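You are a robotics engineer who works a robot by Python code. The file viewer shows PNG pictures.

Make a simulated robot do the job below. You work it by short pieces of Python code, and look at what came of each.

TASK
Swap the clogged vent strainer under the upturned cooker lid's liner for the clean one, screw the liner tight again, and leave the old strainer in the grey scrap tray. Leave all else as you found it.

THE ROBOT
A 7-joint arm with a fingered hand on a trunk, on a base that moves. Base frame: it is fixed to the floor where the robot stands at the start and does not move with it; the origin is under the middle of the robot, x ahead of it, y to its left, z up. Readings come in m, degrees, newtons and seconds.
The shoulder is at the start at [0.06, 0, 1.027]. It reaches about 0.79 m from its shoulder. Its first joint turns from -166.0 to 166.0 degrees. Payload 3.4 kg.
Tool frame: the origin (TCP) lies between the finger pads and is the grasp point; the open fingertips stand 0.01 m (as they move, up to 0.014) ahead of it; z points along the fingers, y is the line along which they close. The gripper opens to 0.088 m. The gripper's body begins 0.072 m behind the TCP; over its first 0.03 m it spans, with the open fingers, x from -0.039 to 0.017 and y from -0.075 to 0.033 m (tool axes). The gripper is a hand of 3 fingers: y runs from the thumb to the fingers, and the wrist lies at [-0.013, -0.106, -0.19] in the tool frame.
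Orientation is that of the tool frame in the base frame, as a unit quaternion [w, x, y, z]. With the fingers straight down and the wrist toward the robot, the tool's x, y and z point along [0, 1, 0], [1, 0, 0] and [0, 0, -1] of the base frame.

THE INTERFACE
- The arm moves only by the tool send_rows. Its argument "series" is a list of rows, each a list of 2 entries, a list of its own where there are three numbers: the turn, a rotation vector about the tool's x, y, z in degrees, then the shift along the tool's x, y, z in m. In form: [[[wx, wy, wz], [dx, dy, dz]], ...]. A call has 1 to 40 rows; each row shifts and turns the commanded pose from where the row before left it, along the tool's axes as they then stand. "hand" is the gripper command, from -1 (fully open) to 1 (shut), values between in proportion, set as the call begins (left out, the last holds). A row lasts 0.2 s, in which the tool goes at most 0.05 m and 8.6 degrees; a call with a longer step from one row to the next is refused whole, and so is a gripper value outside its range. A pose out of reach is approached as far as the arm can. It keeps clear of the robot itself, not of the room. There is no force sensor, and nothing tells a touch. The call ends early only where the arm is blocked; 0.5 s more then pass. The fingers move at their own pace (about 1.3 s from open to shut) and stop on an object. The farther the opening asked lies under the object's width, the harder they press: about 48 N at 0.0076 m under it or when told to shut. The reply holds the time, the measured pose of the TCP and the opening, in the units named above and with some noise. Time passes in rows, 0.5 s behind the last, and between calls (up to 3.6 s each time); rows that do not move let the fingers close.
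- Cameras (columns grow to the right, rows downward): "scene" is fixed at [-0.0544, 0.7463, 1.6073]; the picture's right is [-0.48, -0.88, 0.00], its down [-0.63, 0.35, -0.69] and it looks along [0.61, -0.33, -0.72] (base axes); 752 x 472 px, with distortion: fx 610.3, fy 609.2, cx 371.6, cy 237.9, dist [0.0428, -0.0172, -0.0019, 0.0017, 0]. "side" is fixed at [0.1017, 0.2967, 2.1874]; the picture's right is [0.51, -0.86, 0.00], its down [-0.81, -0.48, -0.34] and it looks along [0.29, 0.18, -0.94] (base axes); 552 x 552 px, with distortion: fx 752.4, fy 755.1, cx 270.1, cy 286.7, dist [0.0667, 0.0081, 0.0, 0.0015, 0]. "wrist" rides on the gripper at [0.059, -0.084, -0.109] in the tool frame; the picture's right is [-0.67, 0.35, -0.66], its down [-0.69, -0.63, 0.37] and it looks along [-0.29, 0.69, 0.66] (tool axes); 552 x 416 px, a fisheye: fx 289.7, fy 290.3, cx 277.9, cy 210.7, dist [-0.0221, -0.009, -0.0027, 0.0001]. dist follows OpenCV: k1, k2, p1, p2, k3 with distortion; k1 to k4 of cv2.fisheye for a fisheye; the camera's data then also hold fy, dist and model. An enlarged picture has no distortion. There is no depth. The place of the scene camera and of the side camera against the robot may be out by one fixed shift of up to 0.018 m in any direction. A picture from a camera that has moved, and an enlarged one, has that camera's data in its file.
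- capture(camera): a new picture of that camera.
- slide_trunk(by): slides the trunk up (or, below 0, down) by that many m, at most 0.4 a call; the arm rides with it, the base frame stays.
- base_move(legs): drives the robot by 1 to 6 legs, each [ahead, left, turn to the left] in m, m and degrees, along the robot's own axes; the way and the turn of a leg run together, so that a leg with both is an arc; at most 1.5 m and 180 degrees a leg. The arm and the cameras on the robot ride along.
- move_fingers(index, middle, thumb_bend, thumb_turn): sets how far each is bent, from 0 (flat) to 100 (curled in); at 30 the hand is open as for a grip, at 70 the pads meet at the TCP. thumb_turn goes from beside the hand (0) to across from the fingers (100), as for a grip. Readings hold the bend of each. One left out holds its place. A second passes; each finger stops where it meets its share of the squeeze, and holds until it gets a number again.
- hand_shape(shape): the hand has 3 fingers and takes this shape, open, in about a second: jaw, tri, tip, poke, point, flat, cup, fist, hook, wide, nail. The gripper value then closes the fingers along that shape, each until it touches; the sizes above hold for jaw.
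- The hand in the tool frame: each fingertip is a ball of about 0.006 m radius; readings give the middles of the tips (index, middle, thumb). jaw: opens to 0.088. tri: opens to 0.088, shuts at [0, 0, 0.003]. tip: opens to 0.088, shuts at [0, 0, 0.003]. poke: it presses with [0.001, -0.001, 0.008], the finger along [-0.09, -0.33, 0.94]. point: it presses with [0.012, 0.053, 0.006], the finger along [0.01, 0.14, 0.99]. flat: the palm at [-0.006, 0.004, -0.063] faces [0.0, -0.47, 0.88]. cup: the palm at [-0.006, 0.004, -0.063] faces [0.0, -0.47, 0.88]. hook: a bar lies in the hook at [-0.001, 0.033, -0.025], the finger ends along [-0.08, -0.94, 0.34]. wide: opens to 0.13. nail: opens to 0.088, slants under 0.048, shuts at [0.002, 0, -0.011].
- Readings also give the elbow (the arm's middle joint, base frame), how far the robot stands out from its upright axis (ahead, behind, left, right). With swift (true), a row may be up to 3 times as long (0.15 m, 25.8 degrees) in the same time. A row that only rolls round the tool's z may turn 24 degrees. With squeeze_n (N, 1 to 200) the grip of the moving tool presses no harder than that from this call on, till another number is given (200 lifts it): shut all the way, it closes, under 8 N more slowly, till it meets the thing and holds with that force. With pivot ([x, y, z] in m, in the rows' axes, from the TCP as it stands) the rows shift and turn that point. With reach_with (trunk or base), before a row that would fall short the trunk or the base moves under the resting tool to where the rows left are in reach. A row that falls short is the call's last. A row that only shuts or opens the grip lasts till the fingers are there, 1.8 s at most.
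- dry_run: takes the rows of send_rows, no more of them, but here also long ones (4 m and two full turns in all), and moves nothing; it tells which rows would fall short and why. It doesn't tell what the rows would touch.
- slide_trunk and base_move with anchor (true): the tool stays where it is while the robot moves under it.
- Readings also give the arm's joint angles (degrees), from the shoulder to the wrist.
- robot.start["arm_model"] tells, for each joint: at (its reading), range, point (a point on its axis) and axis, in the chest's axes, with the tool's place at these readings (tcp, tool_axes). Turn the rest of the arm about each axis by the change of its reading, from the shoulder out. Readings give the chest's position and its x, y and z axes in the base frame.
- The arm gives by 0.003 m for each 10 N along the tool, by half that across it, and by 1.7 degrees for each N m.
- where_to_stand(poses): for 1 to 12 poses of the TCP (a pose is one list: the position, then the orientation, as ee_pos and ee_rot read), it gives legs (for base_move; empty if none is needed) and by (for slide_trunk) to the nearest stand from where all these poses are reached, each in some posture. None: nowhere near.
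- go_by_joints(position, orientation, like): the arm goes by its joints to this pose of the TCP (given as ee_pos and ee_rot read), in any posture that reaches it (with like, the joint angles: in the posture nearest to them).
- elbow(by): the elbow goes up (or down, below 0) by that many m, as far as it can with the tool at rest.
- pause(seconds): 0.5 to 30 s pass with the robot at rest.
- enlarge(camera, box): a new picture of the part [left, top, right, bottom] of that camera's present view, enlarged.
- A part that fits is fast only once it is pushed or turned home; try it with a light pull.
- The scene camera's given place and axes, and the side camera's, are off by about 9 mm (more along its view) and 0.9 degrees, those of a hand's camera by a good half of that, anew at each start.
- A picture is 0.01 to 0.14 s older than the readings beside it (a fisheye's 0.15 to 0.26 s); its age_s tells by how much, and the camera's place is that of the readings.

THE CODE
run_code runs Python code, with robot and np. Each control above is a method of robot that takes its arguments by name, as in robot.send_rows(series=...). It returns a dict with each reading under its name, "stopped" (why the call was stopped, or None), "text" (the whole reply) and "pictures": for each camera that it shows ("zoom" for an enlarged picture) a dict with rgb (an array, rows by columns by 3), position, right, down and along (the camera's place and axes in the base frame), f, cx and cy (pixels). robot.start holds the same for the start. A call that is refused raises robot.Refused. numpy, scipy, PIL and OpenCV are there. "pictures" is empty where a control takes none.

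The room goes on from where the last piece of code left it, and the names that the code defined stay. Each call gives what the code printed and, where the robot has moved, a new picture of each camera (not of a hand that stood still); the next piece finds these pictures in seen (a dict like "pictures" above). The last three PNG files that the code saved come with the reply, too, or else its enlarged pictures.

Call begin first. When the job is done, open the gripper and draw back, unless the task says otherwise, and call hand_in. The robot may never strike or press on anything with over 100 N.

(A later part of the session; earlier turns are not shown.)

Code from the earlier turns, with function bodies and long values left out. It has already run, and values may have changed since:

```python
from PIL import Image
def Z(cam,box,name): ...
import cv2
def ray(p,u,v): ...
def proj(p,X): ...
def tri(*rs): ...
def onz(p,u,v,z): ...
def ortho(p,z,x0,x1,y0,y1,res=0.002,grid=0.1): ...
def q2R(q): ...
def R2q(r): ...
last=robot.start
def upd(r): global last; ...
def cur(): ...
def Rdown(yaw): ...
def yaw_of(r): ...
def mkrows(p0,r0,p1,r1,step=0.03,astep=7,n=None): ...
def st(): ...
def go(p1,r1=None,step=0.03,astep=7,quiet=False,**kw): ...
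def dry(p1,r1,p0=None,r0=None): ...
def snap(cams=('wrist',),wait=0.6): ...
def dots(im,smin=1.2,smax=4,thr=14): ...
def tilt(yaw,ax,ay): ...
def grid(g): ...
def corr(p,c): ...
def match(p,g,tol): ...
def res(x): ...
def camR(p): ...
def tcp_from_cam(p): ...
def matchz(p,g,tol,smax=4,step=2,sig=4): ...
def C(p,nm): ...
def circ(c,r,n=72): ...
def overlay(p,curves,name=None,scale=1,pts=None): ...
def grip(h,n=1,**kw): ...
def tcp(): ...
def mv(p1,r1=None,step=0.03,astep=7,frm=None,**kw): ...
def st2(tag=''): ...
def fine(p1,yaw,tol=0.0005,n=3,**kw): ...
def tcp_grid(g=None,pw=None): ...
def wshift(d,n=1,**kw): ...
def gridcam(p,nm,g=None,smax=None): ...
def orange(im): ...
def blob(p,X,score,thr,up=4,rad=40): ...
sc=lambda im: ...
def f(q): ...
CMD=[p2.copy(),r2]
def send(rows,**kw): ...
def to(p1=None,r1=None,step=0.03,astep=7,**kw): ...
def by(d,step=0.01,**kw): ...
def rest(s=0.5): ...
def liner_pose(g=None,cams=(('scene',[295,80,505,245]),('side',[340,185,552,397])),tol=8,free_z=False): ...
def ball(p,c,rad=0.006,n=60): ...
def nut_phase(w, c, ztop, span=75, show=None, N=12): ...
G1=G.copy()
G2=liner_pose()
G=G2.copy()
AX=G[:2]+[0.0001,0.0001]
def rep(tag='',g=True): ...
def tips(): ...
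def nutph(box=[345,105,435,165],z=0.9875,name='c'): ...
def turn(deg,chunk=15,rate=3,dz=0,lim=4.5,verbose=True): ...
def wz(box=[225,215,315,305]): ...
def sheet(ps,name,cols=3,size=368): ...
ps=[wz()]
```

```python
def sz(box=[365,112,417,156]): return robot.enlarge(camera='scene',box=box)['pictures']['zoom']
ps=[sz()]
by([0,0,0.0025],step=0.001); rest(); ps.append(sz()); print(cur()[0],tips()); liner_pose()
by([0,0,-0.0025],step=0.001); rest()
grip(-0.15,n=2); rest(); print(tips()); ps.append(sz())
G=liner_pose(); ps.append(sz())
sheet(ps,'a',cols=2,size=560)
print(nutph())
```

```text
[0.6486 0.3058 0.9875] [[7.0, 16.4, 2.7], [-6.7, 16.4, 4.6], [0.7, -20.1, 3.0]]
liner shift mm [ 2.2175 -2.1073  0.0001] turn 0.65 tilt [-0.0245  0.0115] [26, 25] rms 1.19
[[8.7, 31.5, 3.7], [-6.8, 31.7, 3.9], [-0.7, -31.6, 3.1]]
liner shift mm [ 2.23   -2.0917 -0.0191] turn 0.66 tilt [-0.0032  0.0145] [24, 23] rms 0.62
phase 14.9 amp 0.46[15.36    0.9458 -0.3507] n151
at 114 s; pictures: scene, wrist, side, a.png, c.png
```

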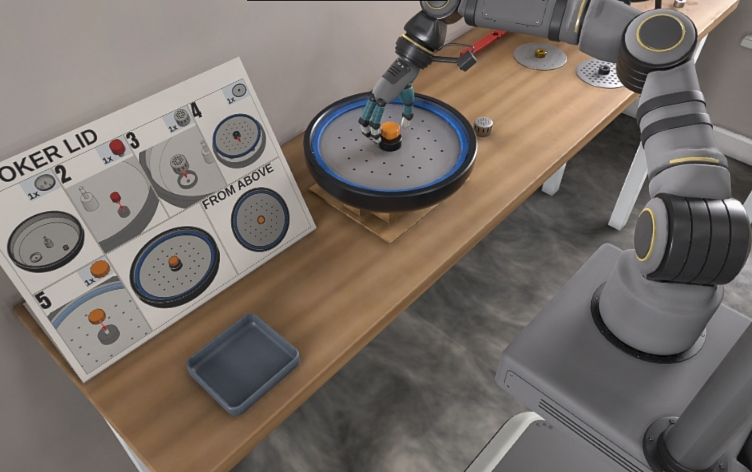

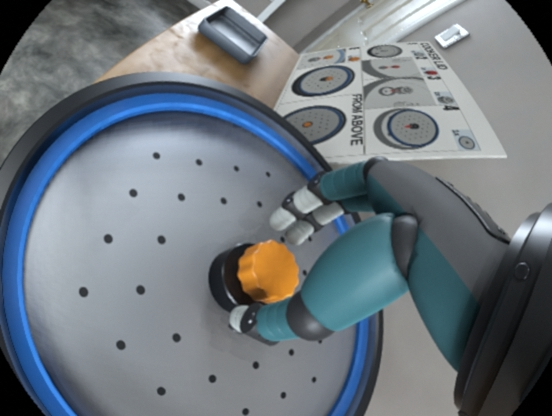

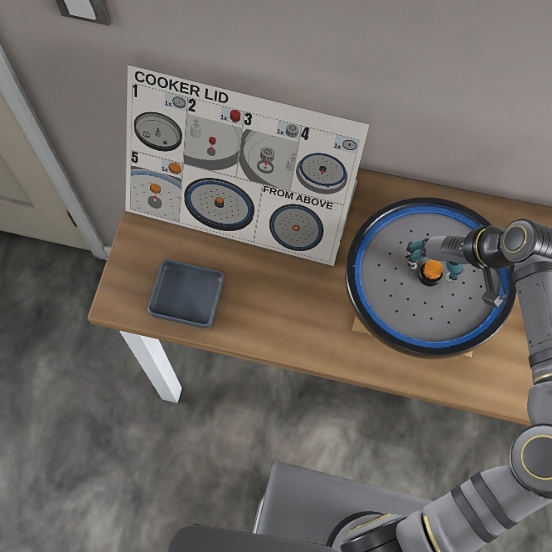

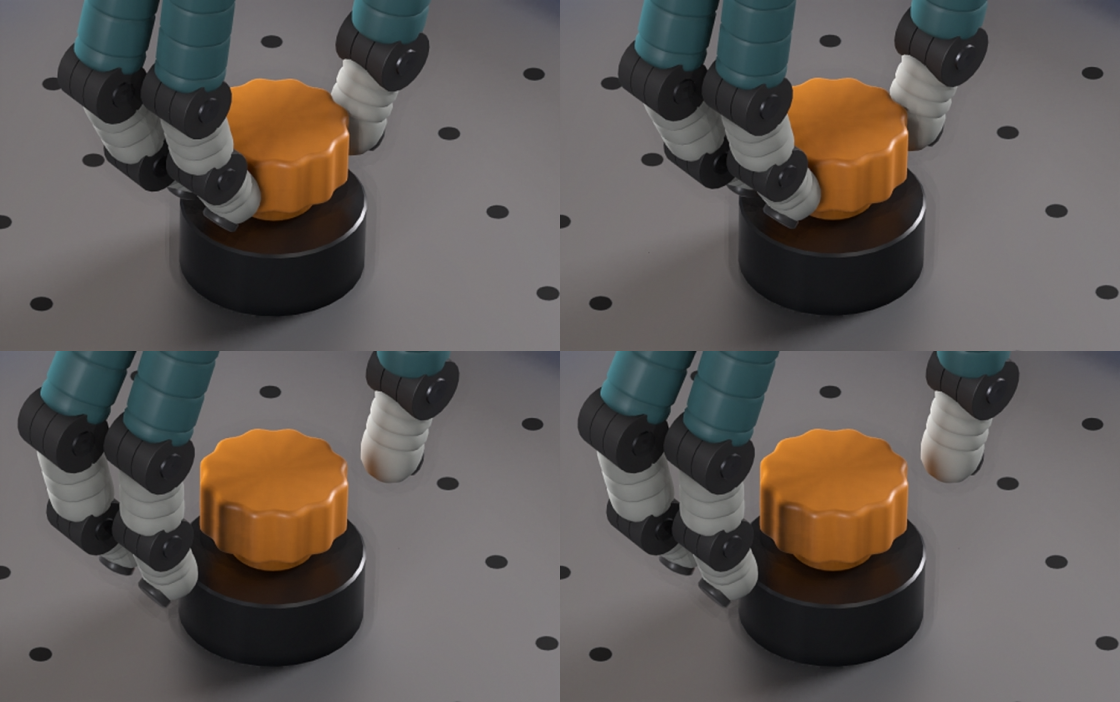

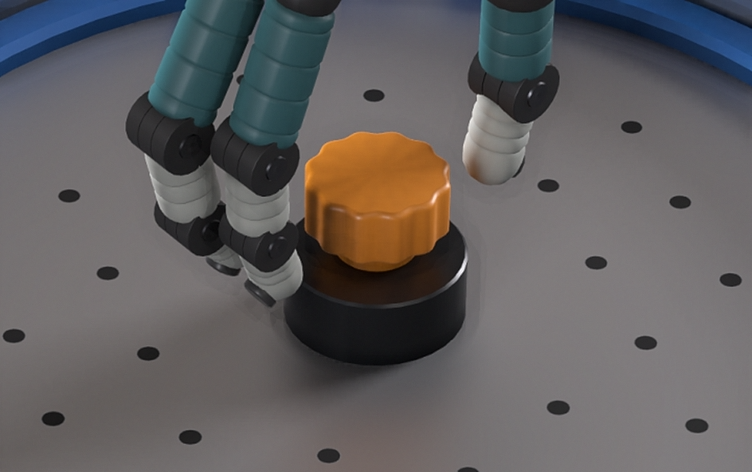

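```python
def nut_rise():
    zs=C(robot.enlarge(camera='scene',box=[345,105,435,165])['pictures']['zoom'],'scene')
    k=nut_phase(zs,G[:2],0.9875); return k
def swing(y1,z,xy=None):
    xy=G[:2] if xy is None else xy
    y0=yaw_of(CMD[1]); n=int(np.ceil(abs(y1-y0)/60))
    for i in range(1,n+1):
        to([xy[0],xy[1],z],y0+(y1-y0)*i/n,astep=8)
def center(z,n=2):
    for i in range(n):
        rest()
        p2,r2,p,nn=tcp_grid(); e=np.array([G[0],G[1],z])-p2
        print('  err',e*1000,nn)
        if nn<10 or np.linalg.norm(e)<0.0006 or np.linalg.norm(e)>0.005: break
        by(e)
TOT=157
swing(-50,0.9855); center(0.9865)
grip(1,n=3,squeeze_n=10); rest(); print(tips()); ps=[wz()]
ok=turn(145,chunk=49,rate=4,dz=0.0006); ps.append(wz()); TOT+=145
G=liner_pose(); ps.append(sz())
by([0,0,0.003],step=0.001); rest(); ps.append(sz()); print(cur()[0],tips()); liner_pose()
sheet(ps,'a',cols=2,size=500)
```

```text
err [ 0.121  -0.1747  1.2225] 22
  err [-0.5446 -0.219   0.5049] 22
[[8.8, 14.9, 3.8], [-7.1, 16.1, 4.2], [0.5, -19.8, 2.1]]
yaw -0.8 [0.6521 0.3062 0.9892] 0.02 [[8.8, 14.9, 3.8], [-7.1, 16.1, 4.2], [1.1, -20.6, 3.2]]
yaw 47.9 [0.6514 0.3071 0.9884] 0.0208 [[8.8, 14.9, 3.8], [-8.3, 15.7, 4.3], [-0.9, -20.4, 1.9]]
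yaw 94.8 [0.6507 0.3042 0.9891] 0.0214 [[8.0, 13.7, 3.8], [-7.1, 15.5, 3.5], [-0.9, -20.4, 1.9]]
liner shift mm [ 0.2576 -2.3481  0.0155] turn 0.41 tilt [ 0.0009 -0.0168] [26, 23] rms 0.04
[0.6509 0.3061 0.9904] [[8.0, 13.7, 3.8], [-7.1, 15.5, 3.5], [-0.9, -20.4, 1.9]]
liner shift mm [ 0.8876  0.4314 -0.0024] turn -0.72 tilt [-0.0009  0.0026] [25, 23] rms 0.05
at 136 s; pictures: scene, wrist, side, a.png
```

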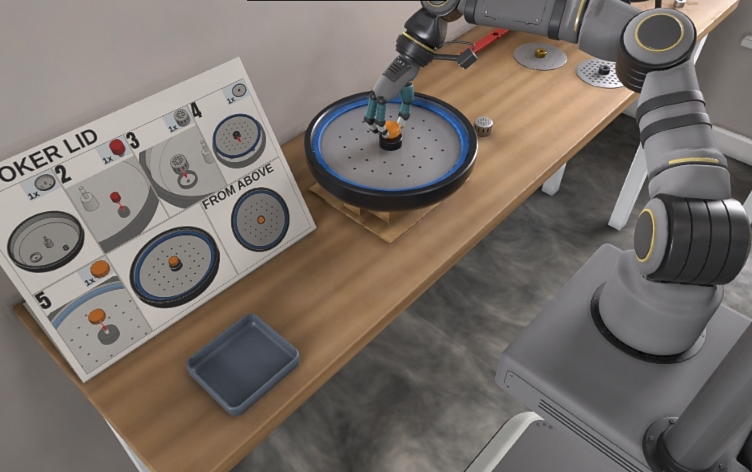

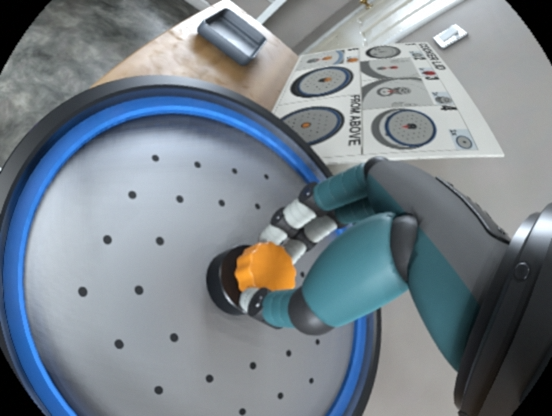

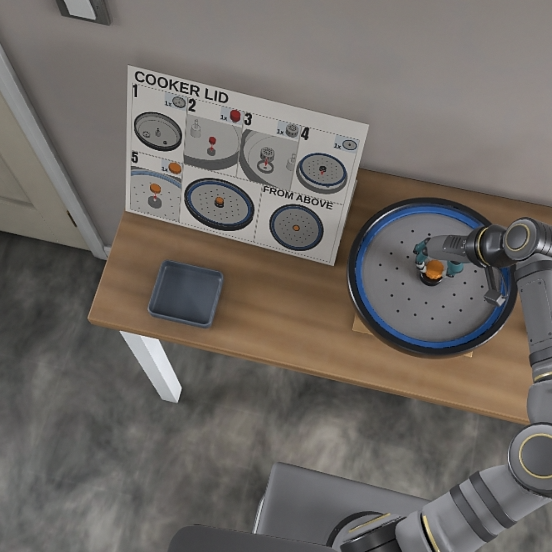

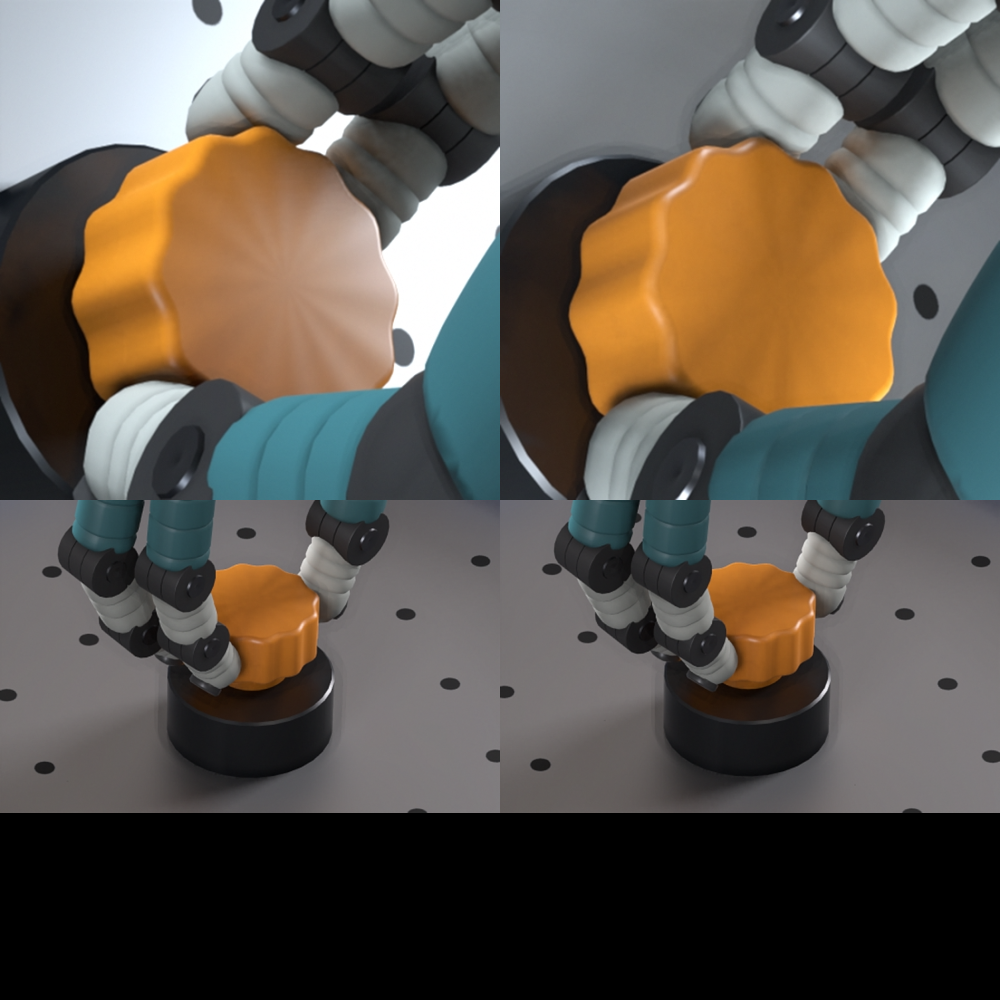

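```python
def stroke_out(z):
    global G,TOT
    swing(-50,z-0.001); center(z)
    grip(1,n=3,squeeze_n=10); rest(); print(tips()); ps=[wz()]
    ok=turn(145,chunk=49,rate=4,dz=0.0006); ps.append(wz()); TOT+=145
    G=liner_pose(); ps.append(sz())
    by([0,0,0.003],step=0.001); rest(); ps.append(sz()); print(cur()[0],tips()); liner_pose()
    sheet(ps[:2],'a',cols=2,size=400); sheet(ps[2:],'b',cols=2,size=560)
def release():
    global G
    by([0,0,-0.003],step=0.001); grip(-0.15,n=2); rest(); G=liner_pose(); print('rise',nut_rise(),'TOT',TOT)
release()
stroke_out(0.987)
```

```text
liner shift mm [ 0.8751  0.4251 -0.0133] turn -0.73 tilt [-0.0049  0.0249] [24, 24] rms 0.54
rise (np.float64(11.591310478558528), np.float64(0.3782330347534324), array([15.5647,  1.3865, -0.7044]), 151) TOT 302
  err [-0.6421  0.564   1.4403] 21
  err [-0.39    0.0017 -0.2943] 22
[[7.9, 16.1, 4.3], [-7.4, 16.9, 3.1], [-0.2, -19.2, 1.8]]
yaw -1.1 [0.6522 0.3042 0.9888] 0.0233 [[8.4, 16.6, 3.4], [-7.4, 16.9, 3.1], [1.6, -18.6, 1.7]]
yaw 48.1 [0.6519 0.304  0.9892] 0.0223 [[8.4, 16.6, 3.4], [-7.4, 16.9, 3.1], [0.0, -19.2, 2.5]]
yaw 95.2 [0.6523 0.3036 0.9887] 0.0222 [[8.4, 16.6, 3.4], [-7.4, 16.9, 3.1], [0.5, -20.6, 2.7]]
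liner shift mm [ 0.0163 -0.1577  0.0123] turn 0.04 tilt [-0.0025 -0.0197] [25, 24] rms 0.29
[0.6516 0.3041 0.9894] [[8.8, 15.8, 3.0], [-7.7, 16.3, 3.2], [0.5, -20.6, 2.7]]
liner shift mm [0.0369 0.0253 0.0077] turn -0.03 tilt [ 0.0039 -0.0009] [25, 23] rms 0.05
at 159 s; pictures: scene, wrist, side, a.png, b.png
```

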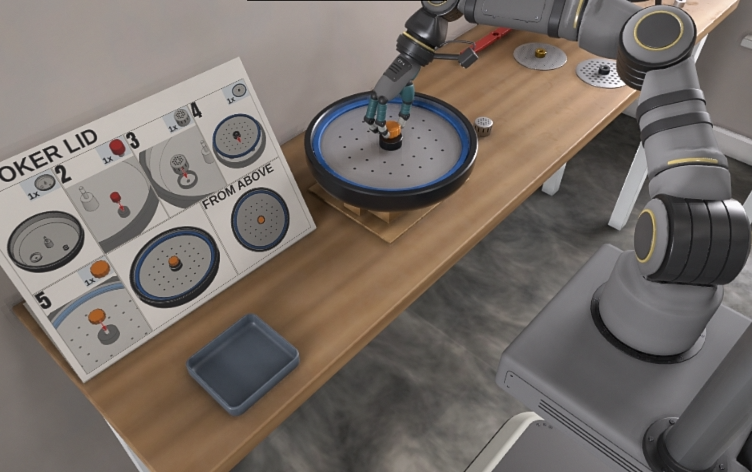

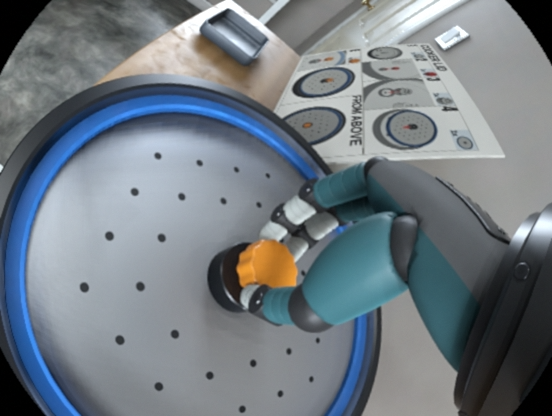

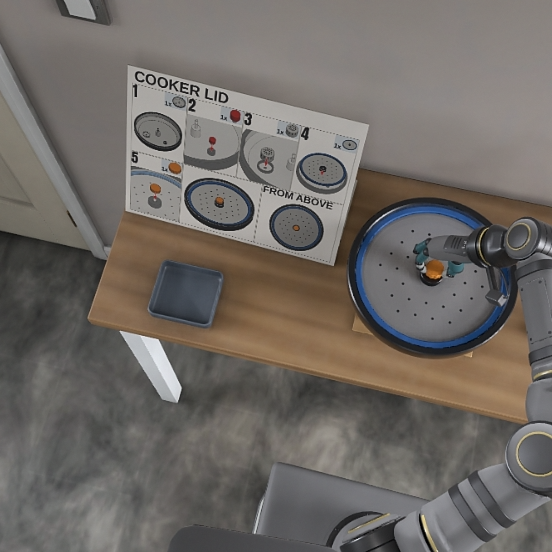

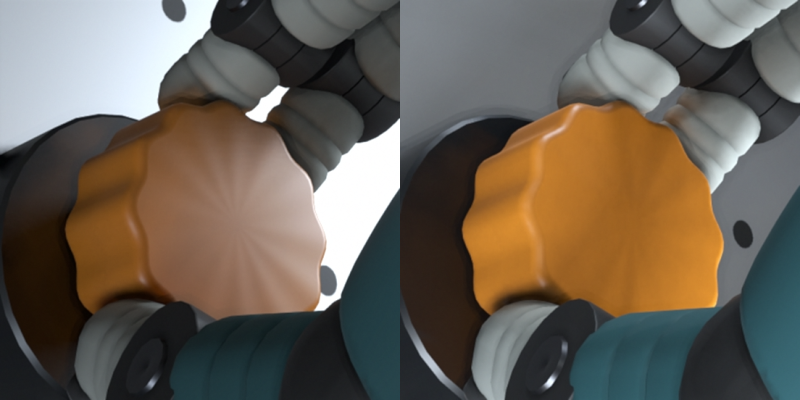

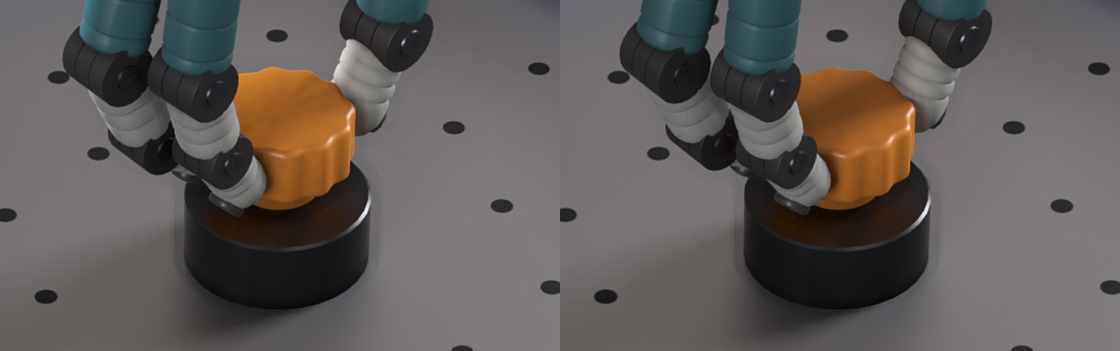

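```python
release()
stroke_out(0.9877)
```

```text
liner shift mm [ 0.0285  0.0155 -0.0106] turn -0.03 tilt [0.0115 0.0145] [25, 23] rms 0.59
rise (np.float64(6.00595557545043), np.float64(0.26082931150451244), array([15.4028,  2.1184, -1.193 ]), 151) TOT 447
  err [-0.1615 -0.2464  2.347 ] 23
  err [-0.2821  0.5836  0.6309] 21
[[7.2, 15.8, 2.9], [-6.4, 16.7, 3.0], [1.1, -19.4, 1.6]]
yaw -0.6 [0.6525 0.3049 0.9897] 0.0232 [[7.2, 15.8, 2.9], [-6.8, 17.3, 3.3], [0.7, -19.9, 1.6]]
yaw 48.1 [0.6516 0.3049 0.99  ] 0.0205 [[7.1, 15.1, 3.3], [-7.3, 17.2, 3.9], [0.4, -19.8, 2.2]]
yaw 95.5 [0.6515 0.3037 0.9897] 0.0213 [[7.1, 15.1, 3.3], [-7.0, 17.4, 3.5], [0.7, -20.2, 3.0]]
liner shift mm [ 0.1641 -0.7996  0.0226] turn 0.12 tilt [ 0.     -0.0282] [25, 24] rms 0.36
[0.6511 0.3046 0.9905] [[7.2, 16.0, 3.2], [-7.0, 17.4, 3.5], [1.5, -20.4, 3.1]]
liner shift mm [ 0.109   0.0054 -0.0267] turn -0.11 tilt [-0.0166  0.0308] [26, 25] rms 0.45
at 183 s; pictures: scene, wrist, side, a.png, b.png
```

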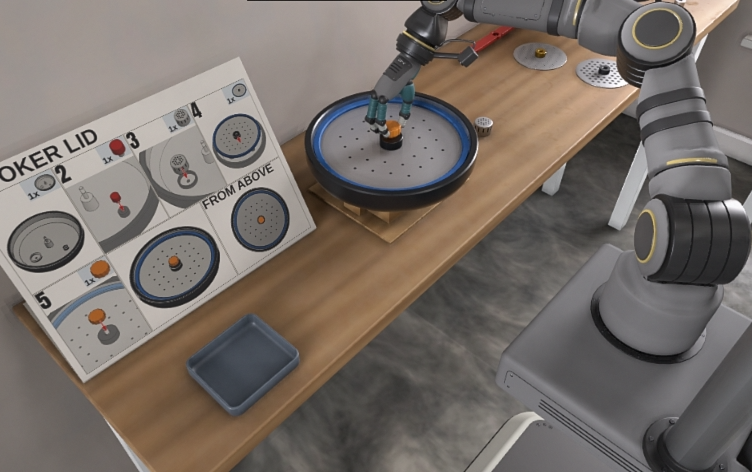

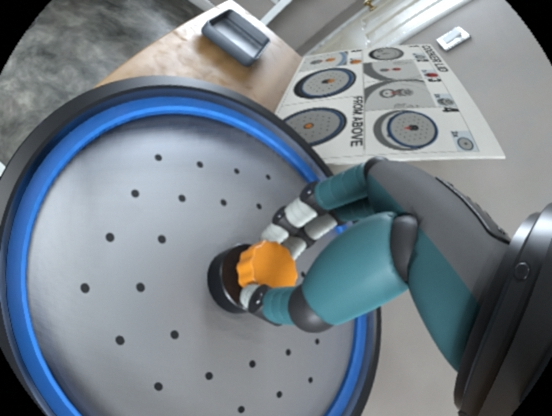

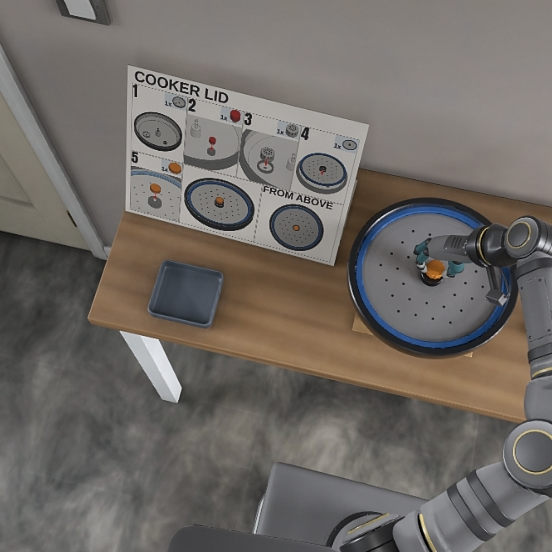

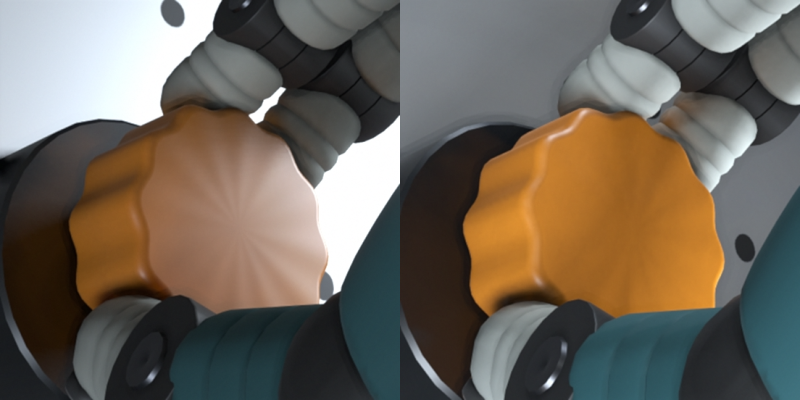

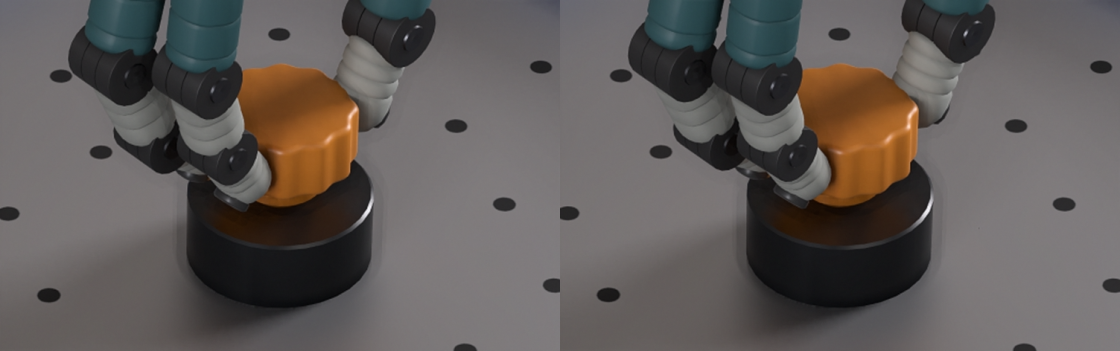

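```python
def nut_rise():
    zs=C(robot.enlarge(camera='scene',box=[345,105,435,165])['pictures']['zoom'],'scene')
    z=0.9875
    for i in range(3):
        k=nut_phase(zs,G[:2],z); v=G[:2]-zs['position'][:2]; d=np.linalg.norm(v)
        z+=(k[2][1:]@v/d)/1000*(zs['position'][2]-z)/d
    return 'top z %.4f phase %.1f off %s'%(z,k[0],k[2])
release()
stroke_out(0.9883)
```

```text
liner shift mm [ 0.1039  0.0097 -0.037 ] turn -0.10 tilt [-0.0005  0.0293] [25, 23] rms 0.55
rise top z 0.9898 phase 0.4 off [15.3097 -0.0338 -0.047 ] TOT 592
  err [-0.3527  1.4909  2.7505] 23
  err [ 0.227  -0.7749 -0.4814] 22
[[8.2, 15.7, 3.5], [-6.8, 17.0, 2.8], [-0.1, -19.1, 2.5]]
yaw -0.6 [0.6537 0.3036 0.9887] 0.022 [[8.5, 16.2, 2.6], [-6.8, 17.0, 2.8], [-0.2, -20.6, 3.1]]
yaw 48.4 [0.6536 0.3039 0.9906] 0.0215 [[8.5, 16.2, 2.6], [-6.8, 17.0, 2.8], [0.4, -20.4, 2.8]]
yaw 95.3 [0.6521 0.3027 0.9898] 0.0229 [[8.5, 16.2, 2.6], [-6.4, 17.1, 4.3], [-0.2, -19.2, 1.9]]
liner shift mm [ 0.0108 -0.0084  0.0152] turn 0.00 tilt [-0.0075 -0.0161] [26, 23] rms 0.05
[0.6514 0.3027 0.9914] [[8.5, 16.2, 2.6], [-6.4, 17.1, 4.3], [-0.2, -19.2, 1.9]]
liner shift mm [ 0.0028 -0.0119 -0.0048] turn -0.01 tilt [-0.0042  0.0087] [26, 24] rms 0.44
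at 207 s; pictures: scene, wrist, side, a.png, b.png
```

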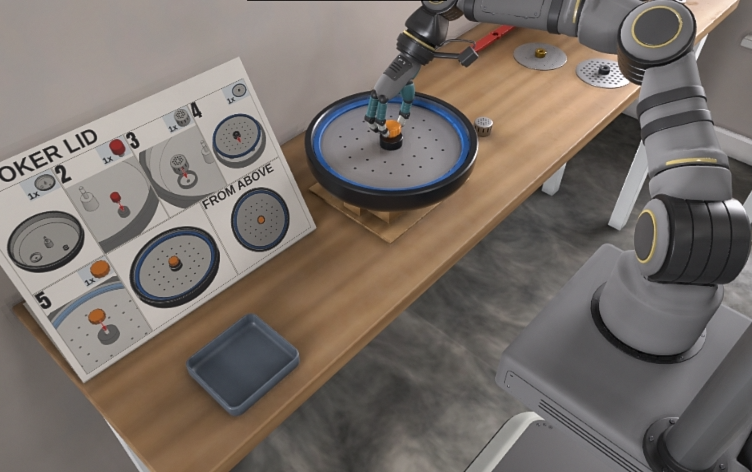

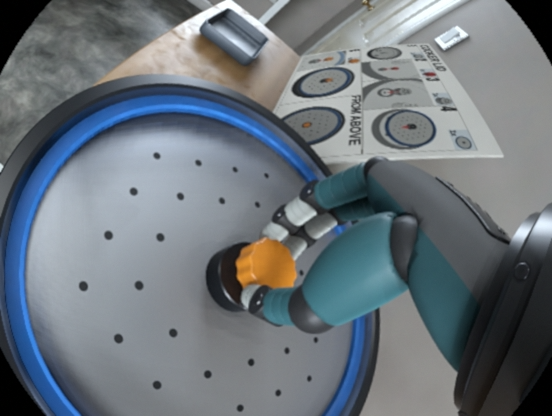

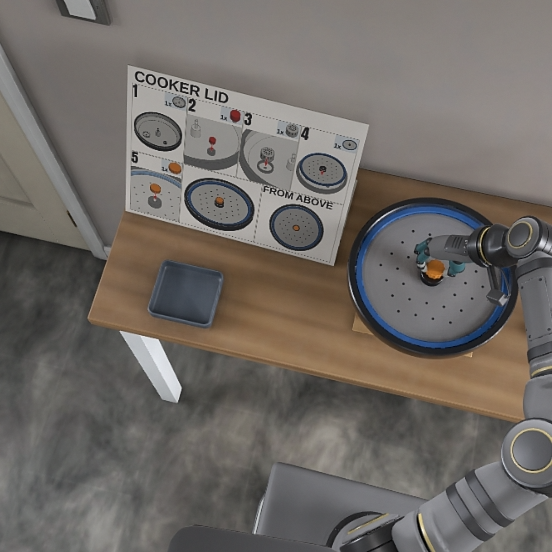

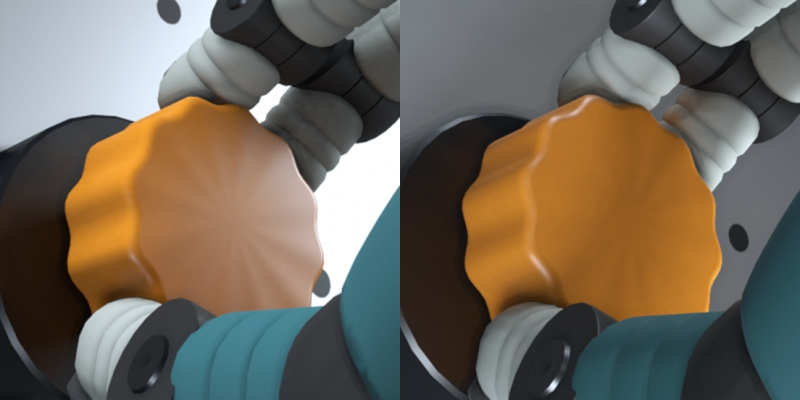

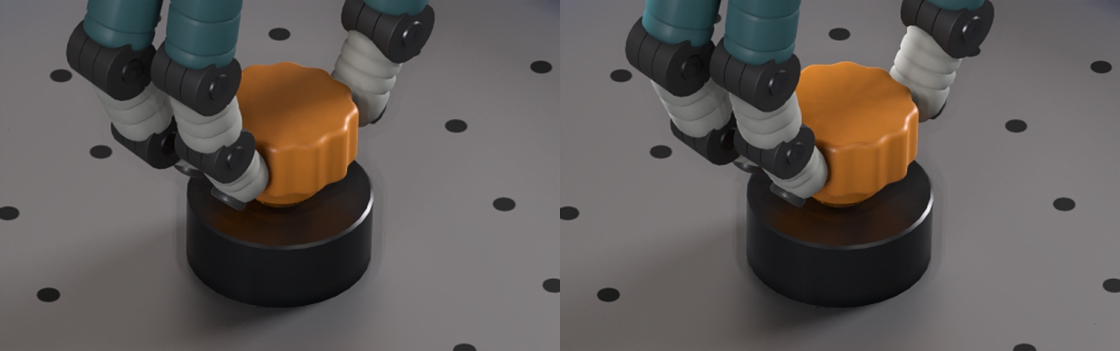

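```python
release()
stroke_out(0.989)
```

```text
liner shift mm [-0.0011 -0.02   -0.0244] turn -0.02 tilt [-0.0027  0.0212] [25, 24] rms 0.78
rise top z 0.9903 phase 25.4 off [15.3836  0.0852  0.0884] TOT 737
  err [-0.8082  0.1091  3.7808] 21
  err [-0.0163  0.4084 -0.2124] 22
[[7.0, 16.5, 2.8], [-6.3, 15.0, 4.3], [1.3, -20.1, 3.1]]
yaw -0.3 [0.6538 0.3038 0.9911] 0.0211 [[7.0, 16.5, 2.8], [-8.3, 16.3, 4.0], [1.3, -20.1, 3.1]]
yaw 48.5 [0.6523 0.303  0.991 ] 0.0209 [[7.9, 16.0, 3.0], [-6.3, 15.9, 4.1], [1.2, -19.6, 1.5]]
yaw 95.7 [0.6519 0.3031 0.9908] 0.0217 [[7.9, 16.0, 3.0], [-6.3, 15.9, 4.1], [1.2, -19.6, 1.5]]
liner shift mm [-0.2463 -0.7912  0.0326] turn 0.16 tilt [ 0.0038 -0.0256] [26, 24] rms 0.13
[0.6521 0.3029 0.9914] [[7.9, 16.0, 3.0], [-7.5, 15.5, 4.8], [1.2, -19.6, 1.5]]
liner shift mm [0.3677 0.1322 0.0143] turn -0.24 tilt [ 0.0059 -0.009 ] [26, 24] rms 0.41
at 230 s; pictures: scene, wrist, side, a.png, b.png
```

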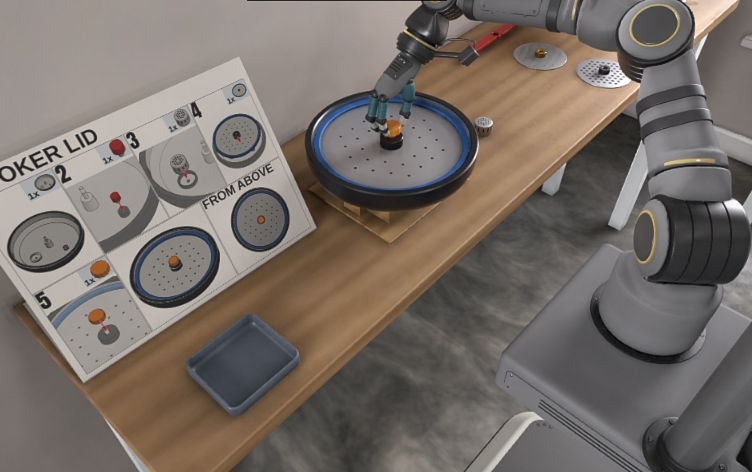

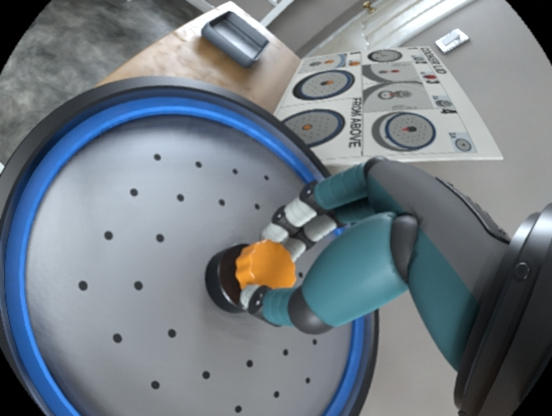

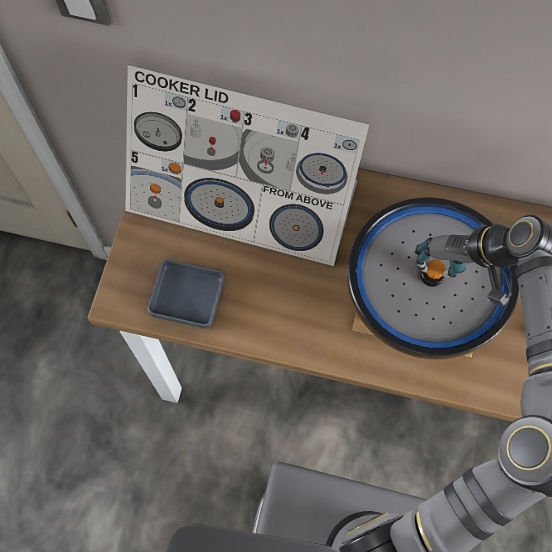

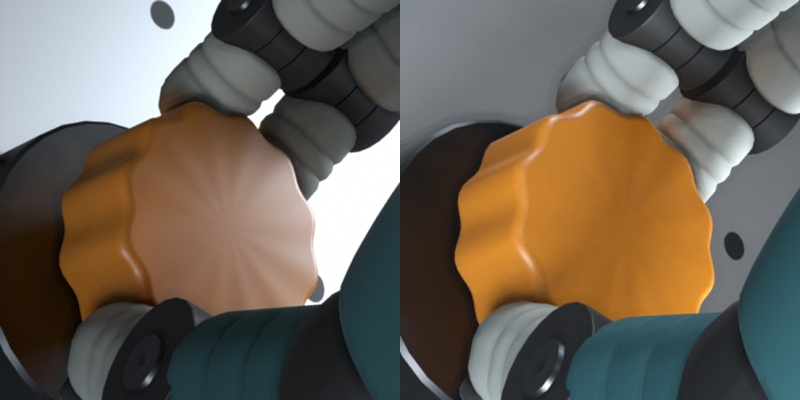

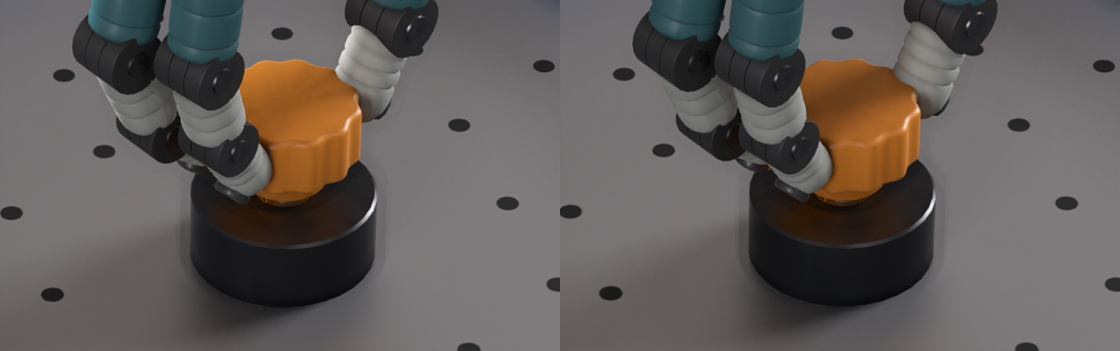

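```python
def center(z,n=3,xy=None):
    xy=G[:2] if xy is None else xy
    for i in range(n):
        rest()
        p2,r2,p,nn=tcp_grid(); e=np.array([xy[0],xy[1],z])-p2
        print('  err',e*1000,nn,r2.apply([0,0,1])[:2])
        if nn<10 or np.linalg.norm(e)>0.007: break
        CMD[0]=p2.copy()
        if np.linalg.norm(e)<0.0007: break
        by(e)
release(); print(G[:3]-G1[:3],np.degrees(G[3]-G1[3]))
stroke_out(0.9895)
```

```text
liner shift mm [0.3629 0.1213 0.0194] turn -0.26 tilt [-0.021  -0.0152] [25, 25] rms 1.04
rise top z 0.9909 phase 19.7 off [15.2862  0.0896  0.0278] TOT 882
[ 0.0017 -0.0027  0.    ] 0.033538835799065206
  err [-0.0603  1.3648  3.9514] 21 [0.0013 0.0045]
  err [-0.267  -0.2461  0.1795] 22 [0.0009 0.0047]
[[7.8, 16.2, 3.2], [-7.6, 16.6, 4.3], [1.2, -19.8, 2.6]]
yaw -0.1 [0.6545 0.3027 0.9914] 0.0218 [[8.3, 15.1, 4.4], [-7.3, 16.0, 3.1], [-0.3, -21.5, 2.2]]
yaw 48.8 [0.6525 0.3035 0.9921] 0.0226 [[7.9, 15.2, 2.7], [-7.9, 15.9, 4.9], [0.8, -19.7, 1.7]]
yaw 95.8 [0.6522 0.3027 0.9928] 0.0219 [[8.1, 16.7, 2.8], [-7.2, 16.9, 3.4], [0.2, -19.7, 2.0]]
liner shift mm [ 0.02    0.0028 -0.0252] turn -0.03 tilt [0.0113 0.0211] [26, 24] rms 0.34
[0.6517 0.3039 0.9915] [[8.1, 16.7, 2.8], [-7.2, 16.9, 3.4], [-0.3, -19.6, 3.3]]
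liner shift mm [0.1461 0.0123 0.0625] turn 0.04 tilt [-0.0277  0.0564] [26, 25] rms 0.74
at 254 s; pictures: scene, wrist, side, a.png, b.png
```

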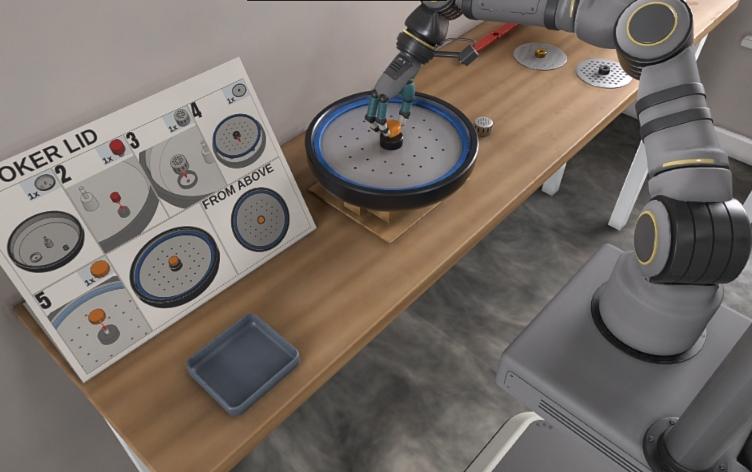

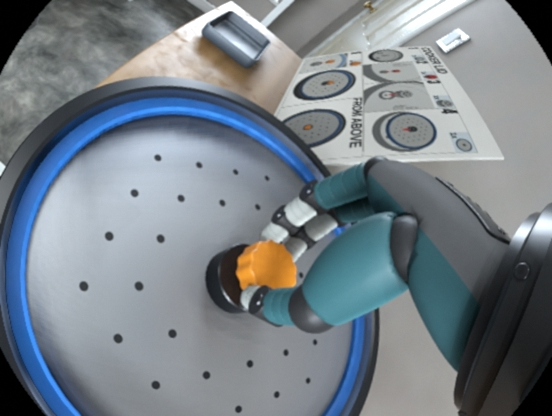

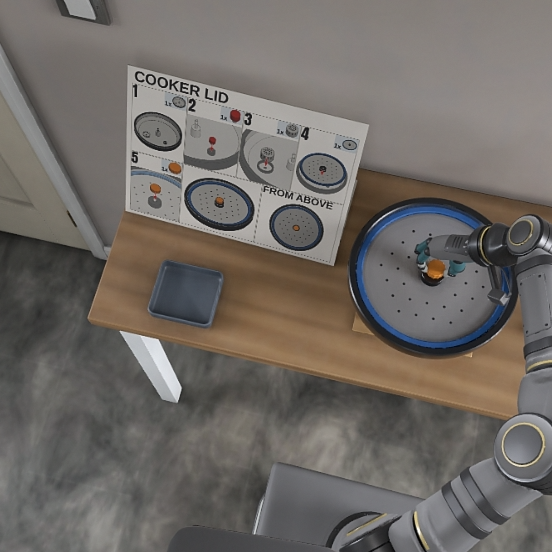

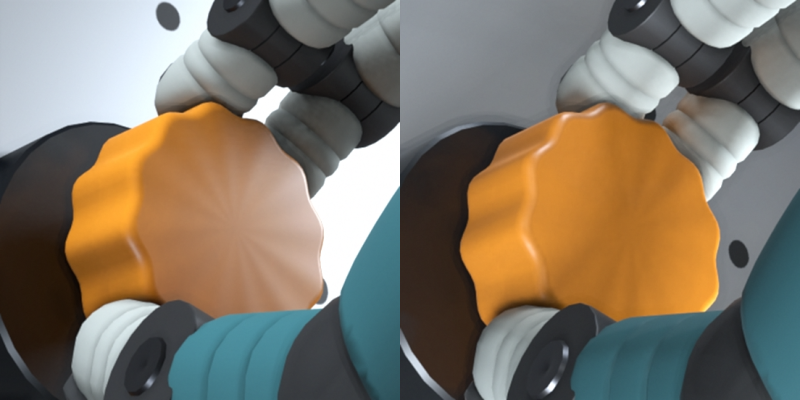

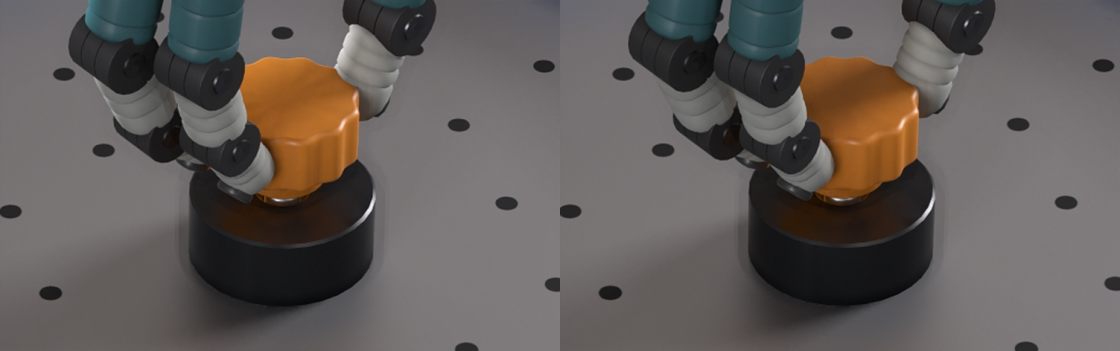

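```python
release(); print(last['elbow'],last['joint angles'])
stroke_out(0.9901); print(last['elbow'],last['joint angles'])
```

```text
liner shift mm [0.0758 0.036  0.003 ] turn 0.05 tilt [-0.0107 -0.0029] [25, 24] rms 0.55
rise top z 0.9914 phase 13.8 off [15.2222  0.0366 -0.1572] TOT 1027
[0.3898, 0.0766, 1.2094] [49.3, 54.4, 64.0, 71.9, -11.0, 69.6, -77.3]
  err [ 0.1835 -1.1111  1.3948] 21 [ 0.0011 -0.0013]
  err [-0.0118  0.3363 -0.0218] 22 [ 0.0008 -0.0001]
[[6.8, 16.2, 3.0], [-7.5, 17.2, 3.4], [1.0, -19.2, 1.9]]
yaw -0.0 [0.6534 0.3021 0.9928] 0.0234 [[6.8, 16.2, 3.0], [-7.3, 17.2, 3.1], [1.0, -20.5, 2.0]]
yaw 48.9 [0.6519 0.3009 0.9912] 0.023 [[6.8, 16.2, 3.0], [-6.7, 17.1, 2.7], [0.4, -19.2, 2.2]]
yaw 95.6 [0.6535 0.3019 0.9904] 0.0237 [[8.6, 17.3, 2.3], [-6.7, 17.1, 2.7], [1.6, -18.4, 2.1]]
liner shift mm [ 0.0185  0.0021 -0.0213] turn 0.02 tilt [0.0207 0.0112] [27, 24] rms 0.82
[0.6531 0.3023 0.9934] [[8.6, 17.3, 2.3], [-6.7, 17.1, 2.7], [1.6, -18.4, 2.1]]
liner shift mm [-0.0001  0.0069  0.0431] turn -0.00 tilt [-0.0063 -0.0026] [26, 23] rms 0.05
[0.3904, 0.0798, 1.2138] [48.6, 52.5, 61.3, 72.2, -7.9, 69.3, -79.0]
at 277 s; pictures: scene, wrist, side, a.png, b.png
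```

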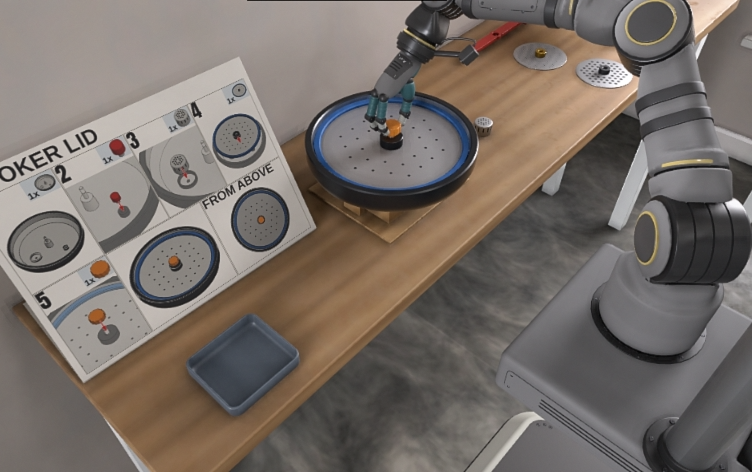

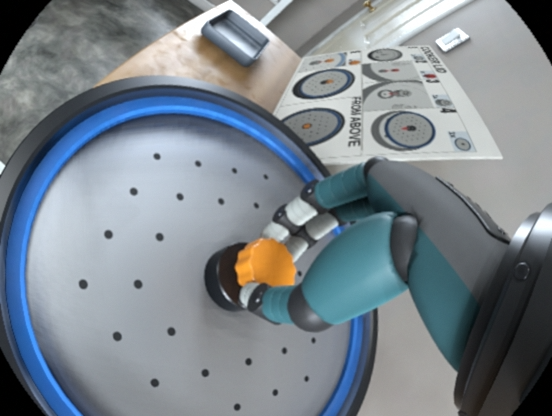

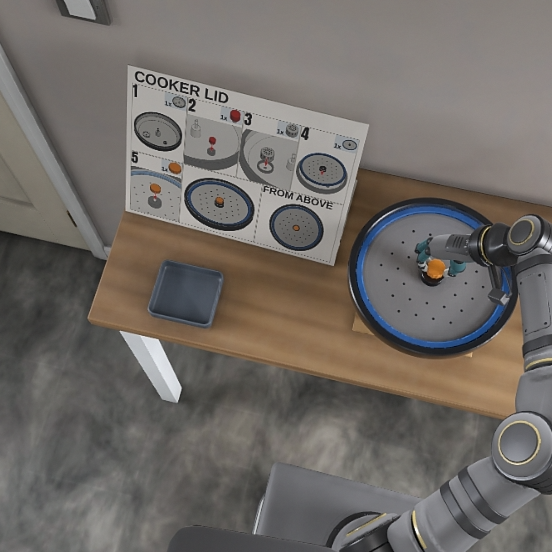

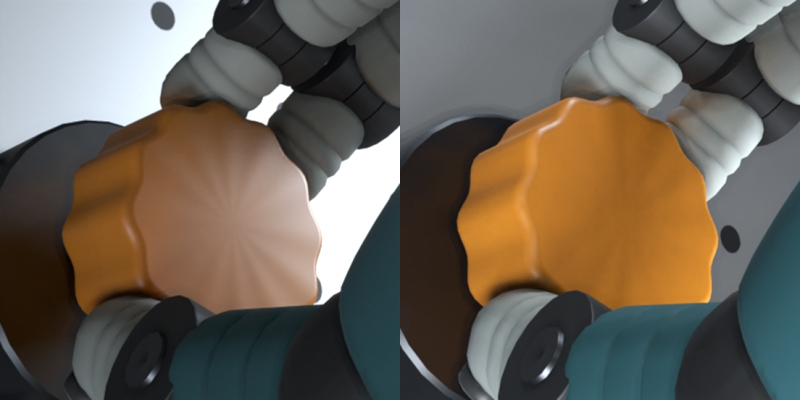

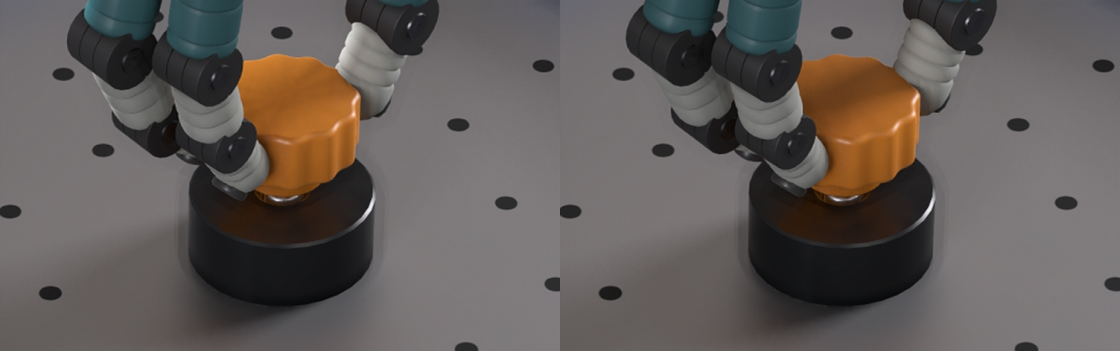

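```python
release()
stroke_out(0.9907); print(last['elbow'],last['joint angles'])
```

```text
liner shift mm [-0.0112  0.0017  0.0006] turn 0.00 tilt [0.0085 0.0102] [26, 23] rms 0.71
rise top z 0.9919 phase 8.3 off [15.2889  0.0712 -0.0017] TOT 1172
  err [-0.6676  1.4206  1.0981] 22 [-0.0039 -0.001 ]
  err [ 0.0445 -0.6241  0.4119] 22 [-0.0041 -0.0004]
  err [-0.0427  0.2453 -0.3356] 20 [-0.004  -0.0002]
[[8.1, 16.7, 2.8], [-7.0, 18.3, 3.2], [0.9, -19.2, 1.4]]
yaw -0.1 [0.6523 0.3023 0.9931] 0.0248 [[7.6, 16.7, 2.7], [-7.0, 16.9, 3.0], [1.1, -20.5, 2.5]]
yaw 48.9 [0.6525 0.3038 0.9931] 0.0245 [[7.6, 16.7, 2.7], [-7.2, 17.8, 3.4], [1.1, -20.5, 2.5]]
yaw 96.1 [0.6512 0.3019 0.9932] 0.0236 [[7.5, 15.7, 2.5], [-8.6, 16.4, 2.7], [0.3, -18.7, 1.9]]
liner shift mm [-0.0035 -0.0062  0.0159] turn -0.00 tilt [-0.0177 -0.0202] [26, 24] rms 0.63
[0.6514 0.302  0.9944] [[7.5, 15.7, 2.5], [-8.6, 16.4, 2.7], [0.3, -18.7, 1.9]]
liner shift mm [0.0011 0.0127 0.0183] turn 0.00 tilt [ 0.0036 -0.0022] [26, 23] rms 0.05
[0.3871, 0.0835, 1.2213] [47.2, 50.6, 58.1, 72.0, -4.5, 69.6, -81.0]
at 303 s; pictures: scene, wrist, side, a.png, b.png
```

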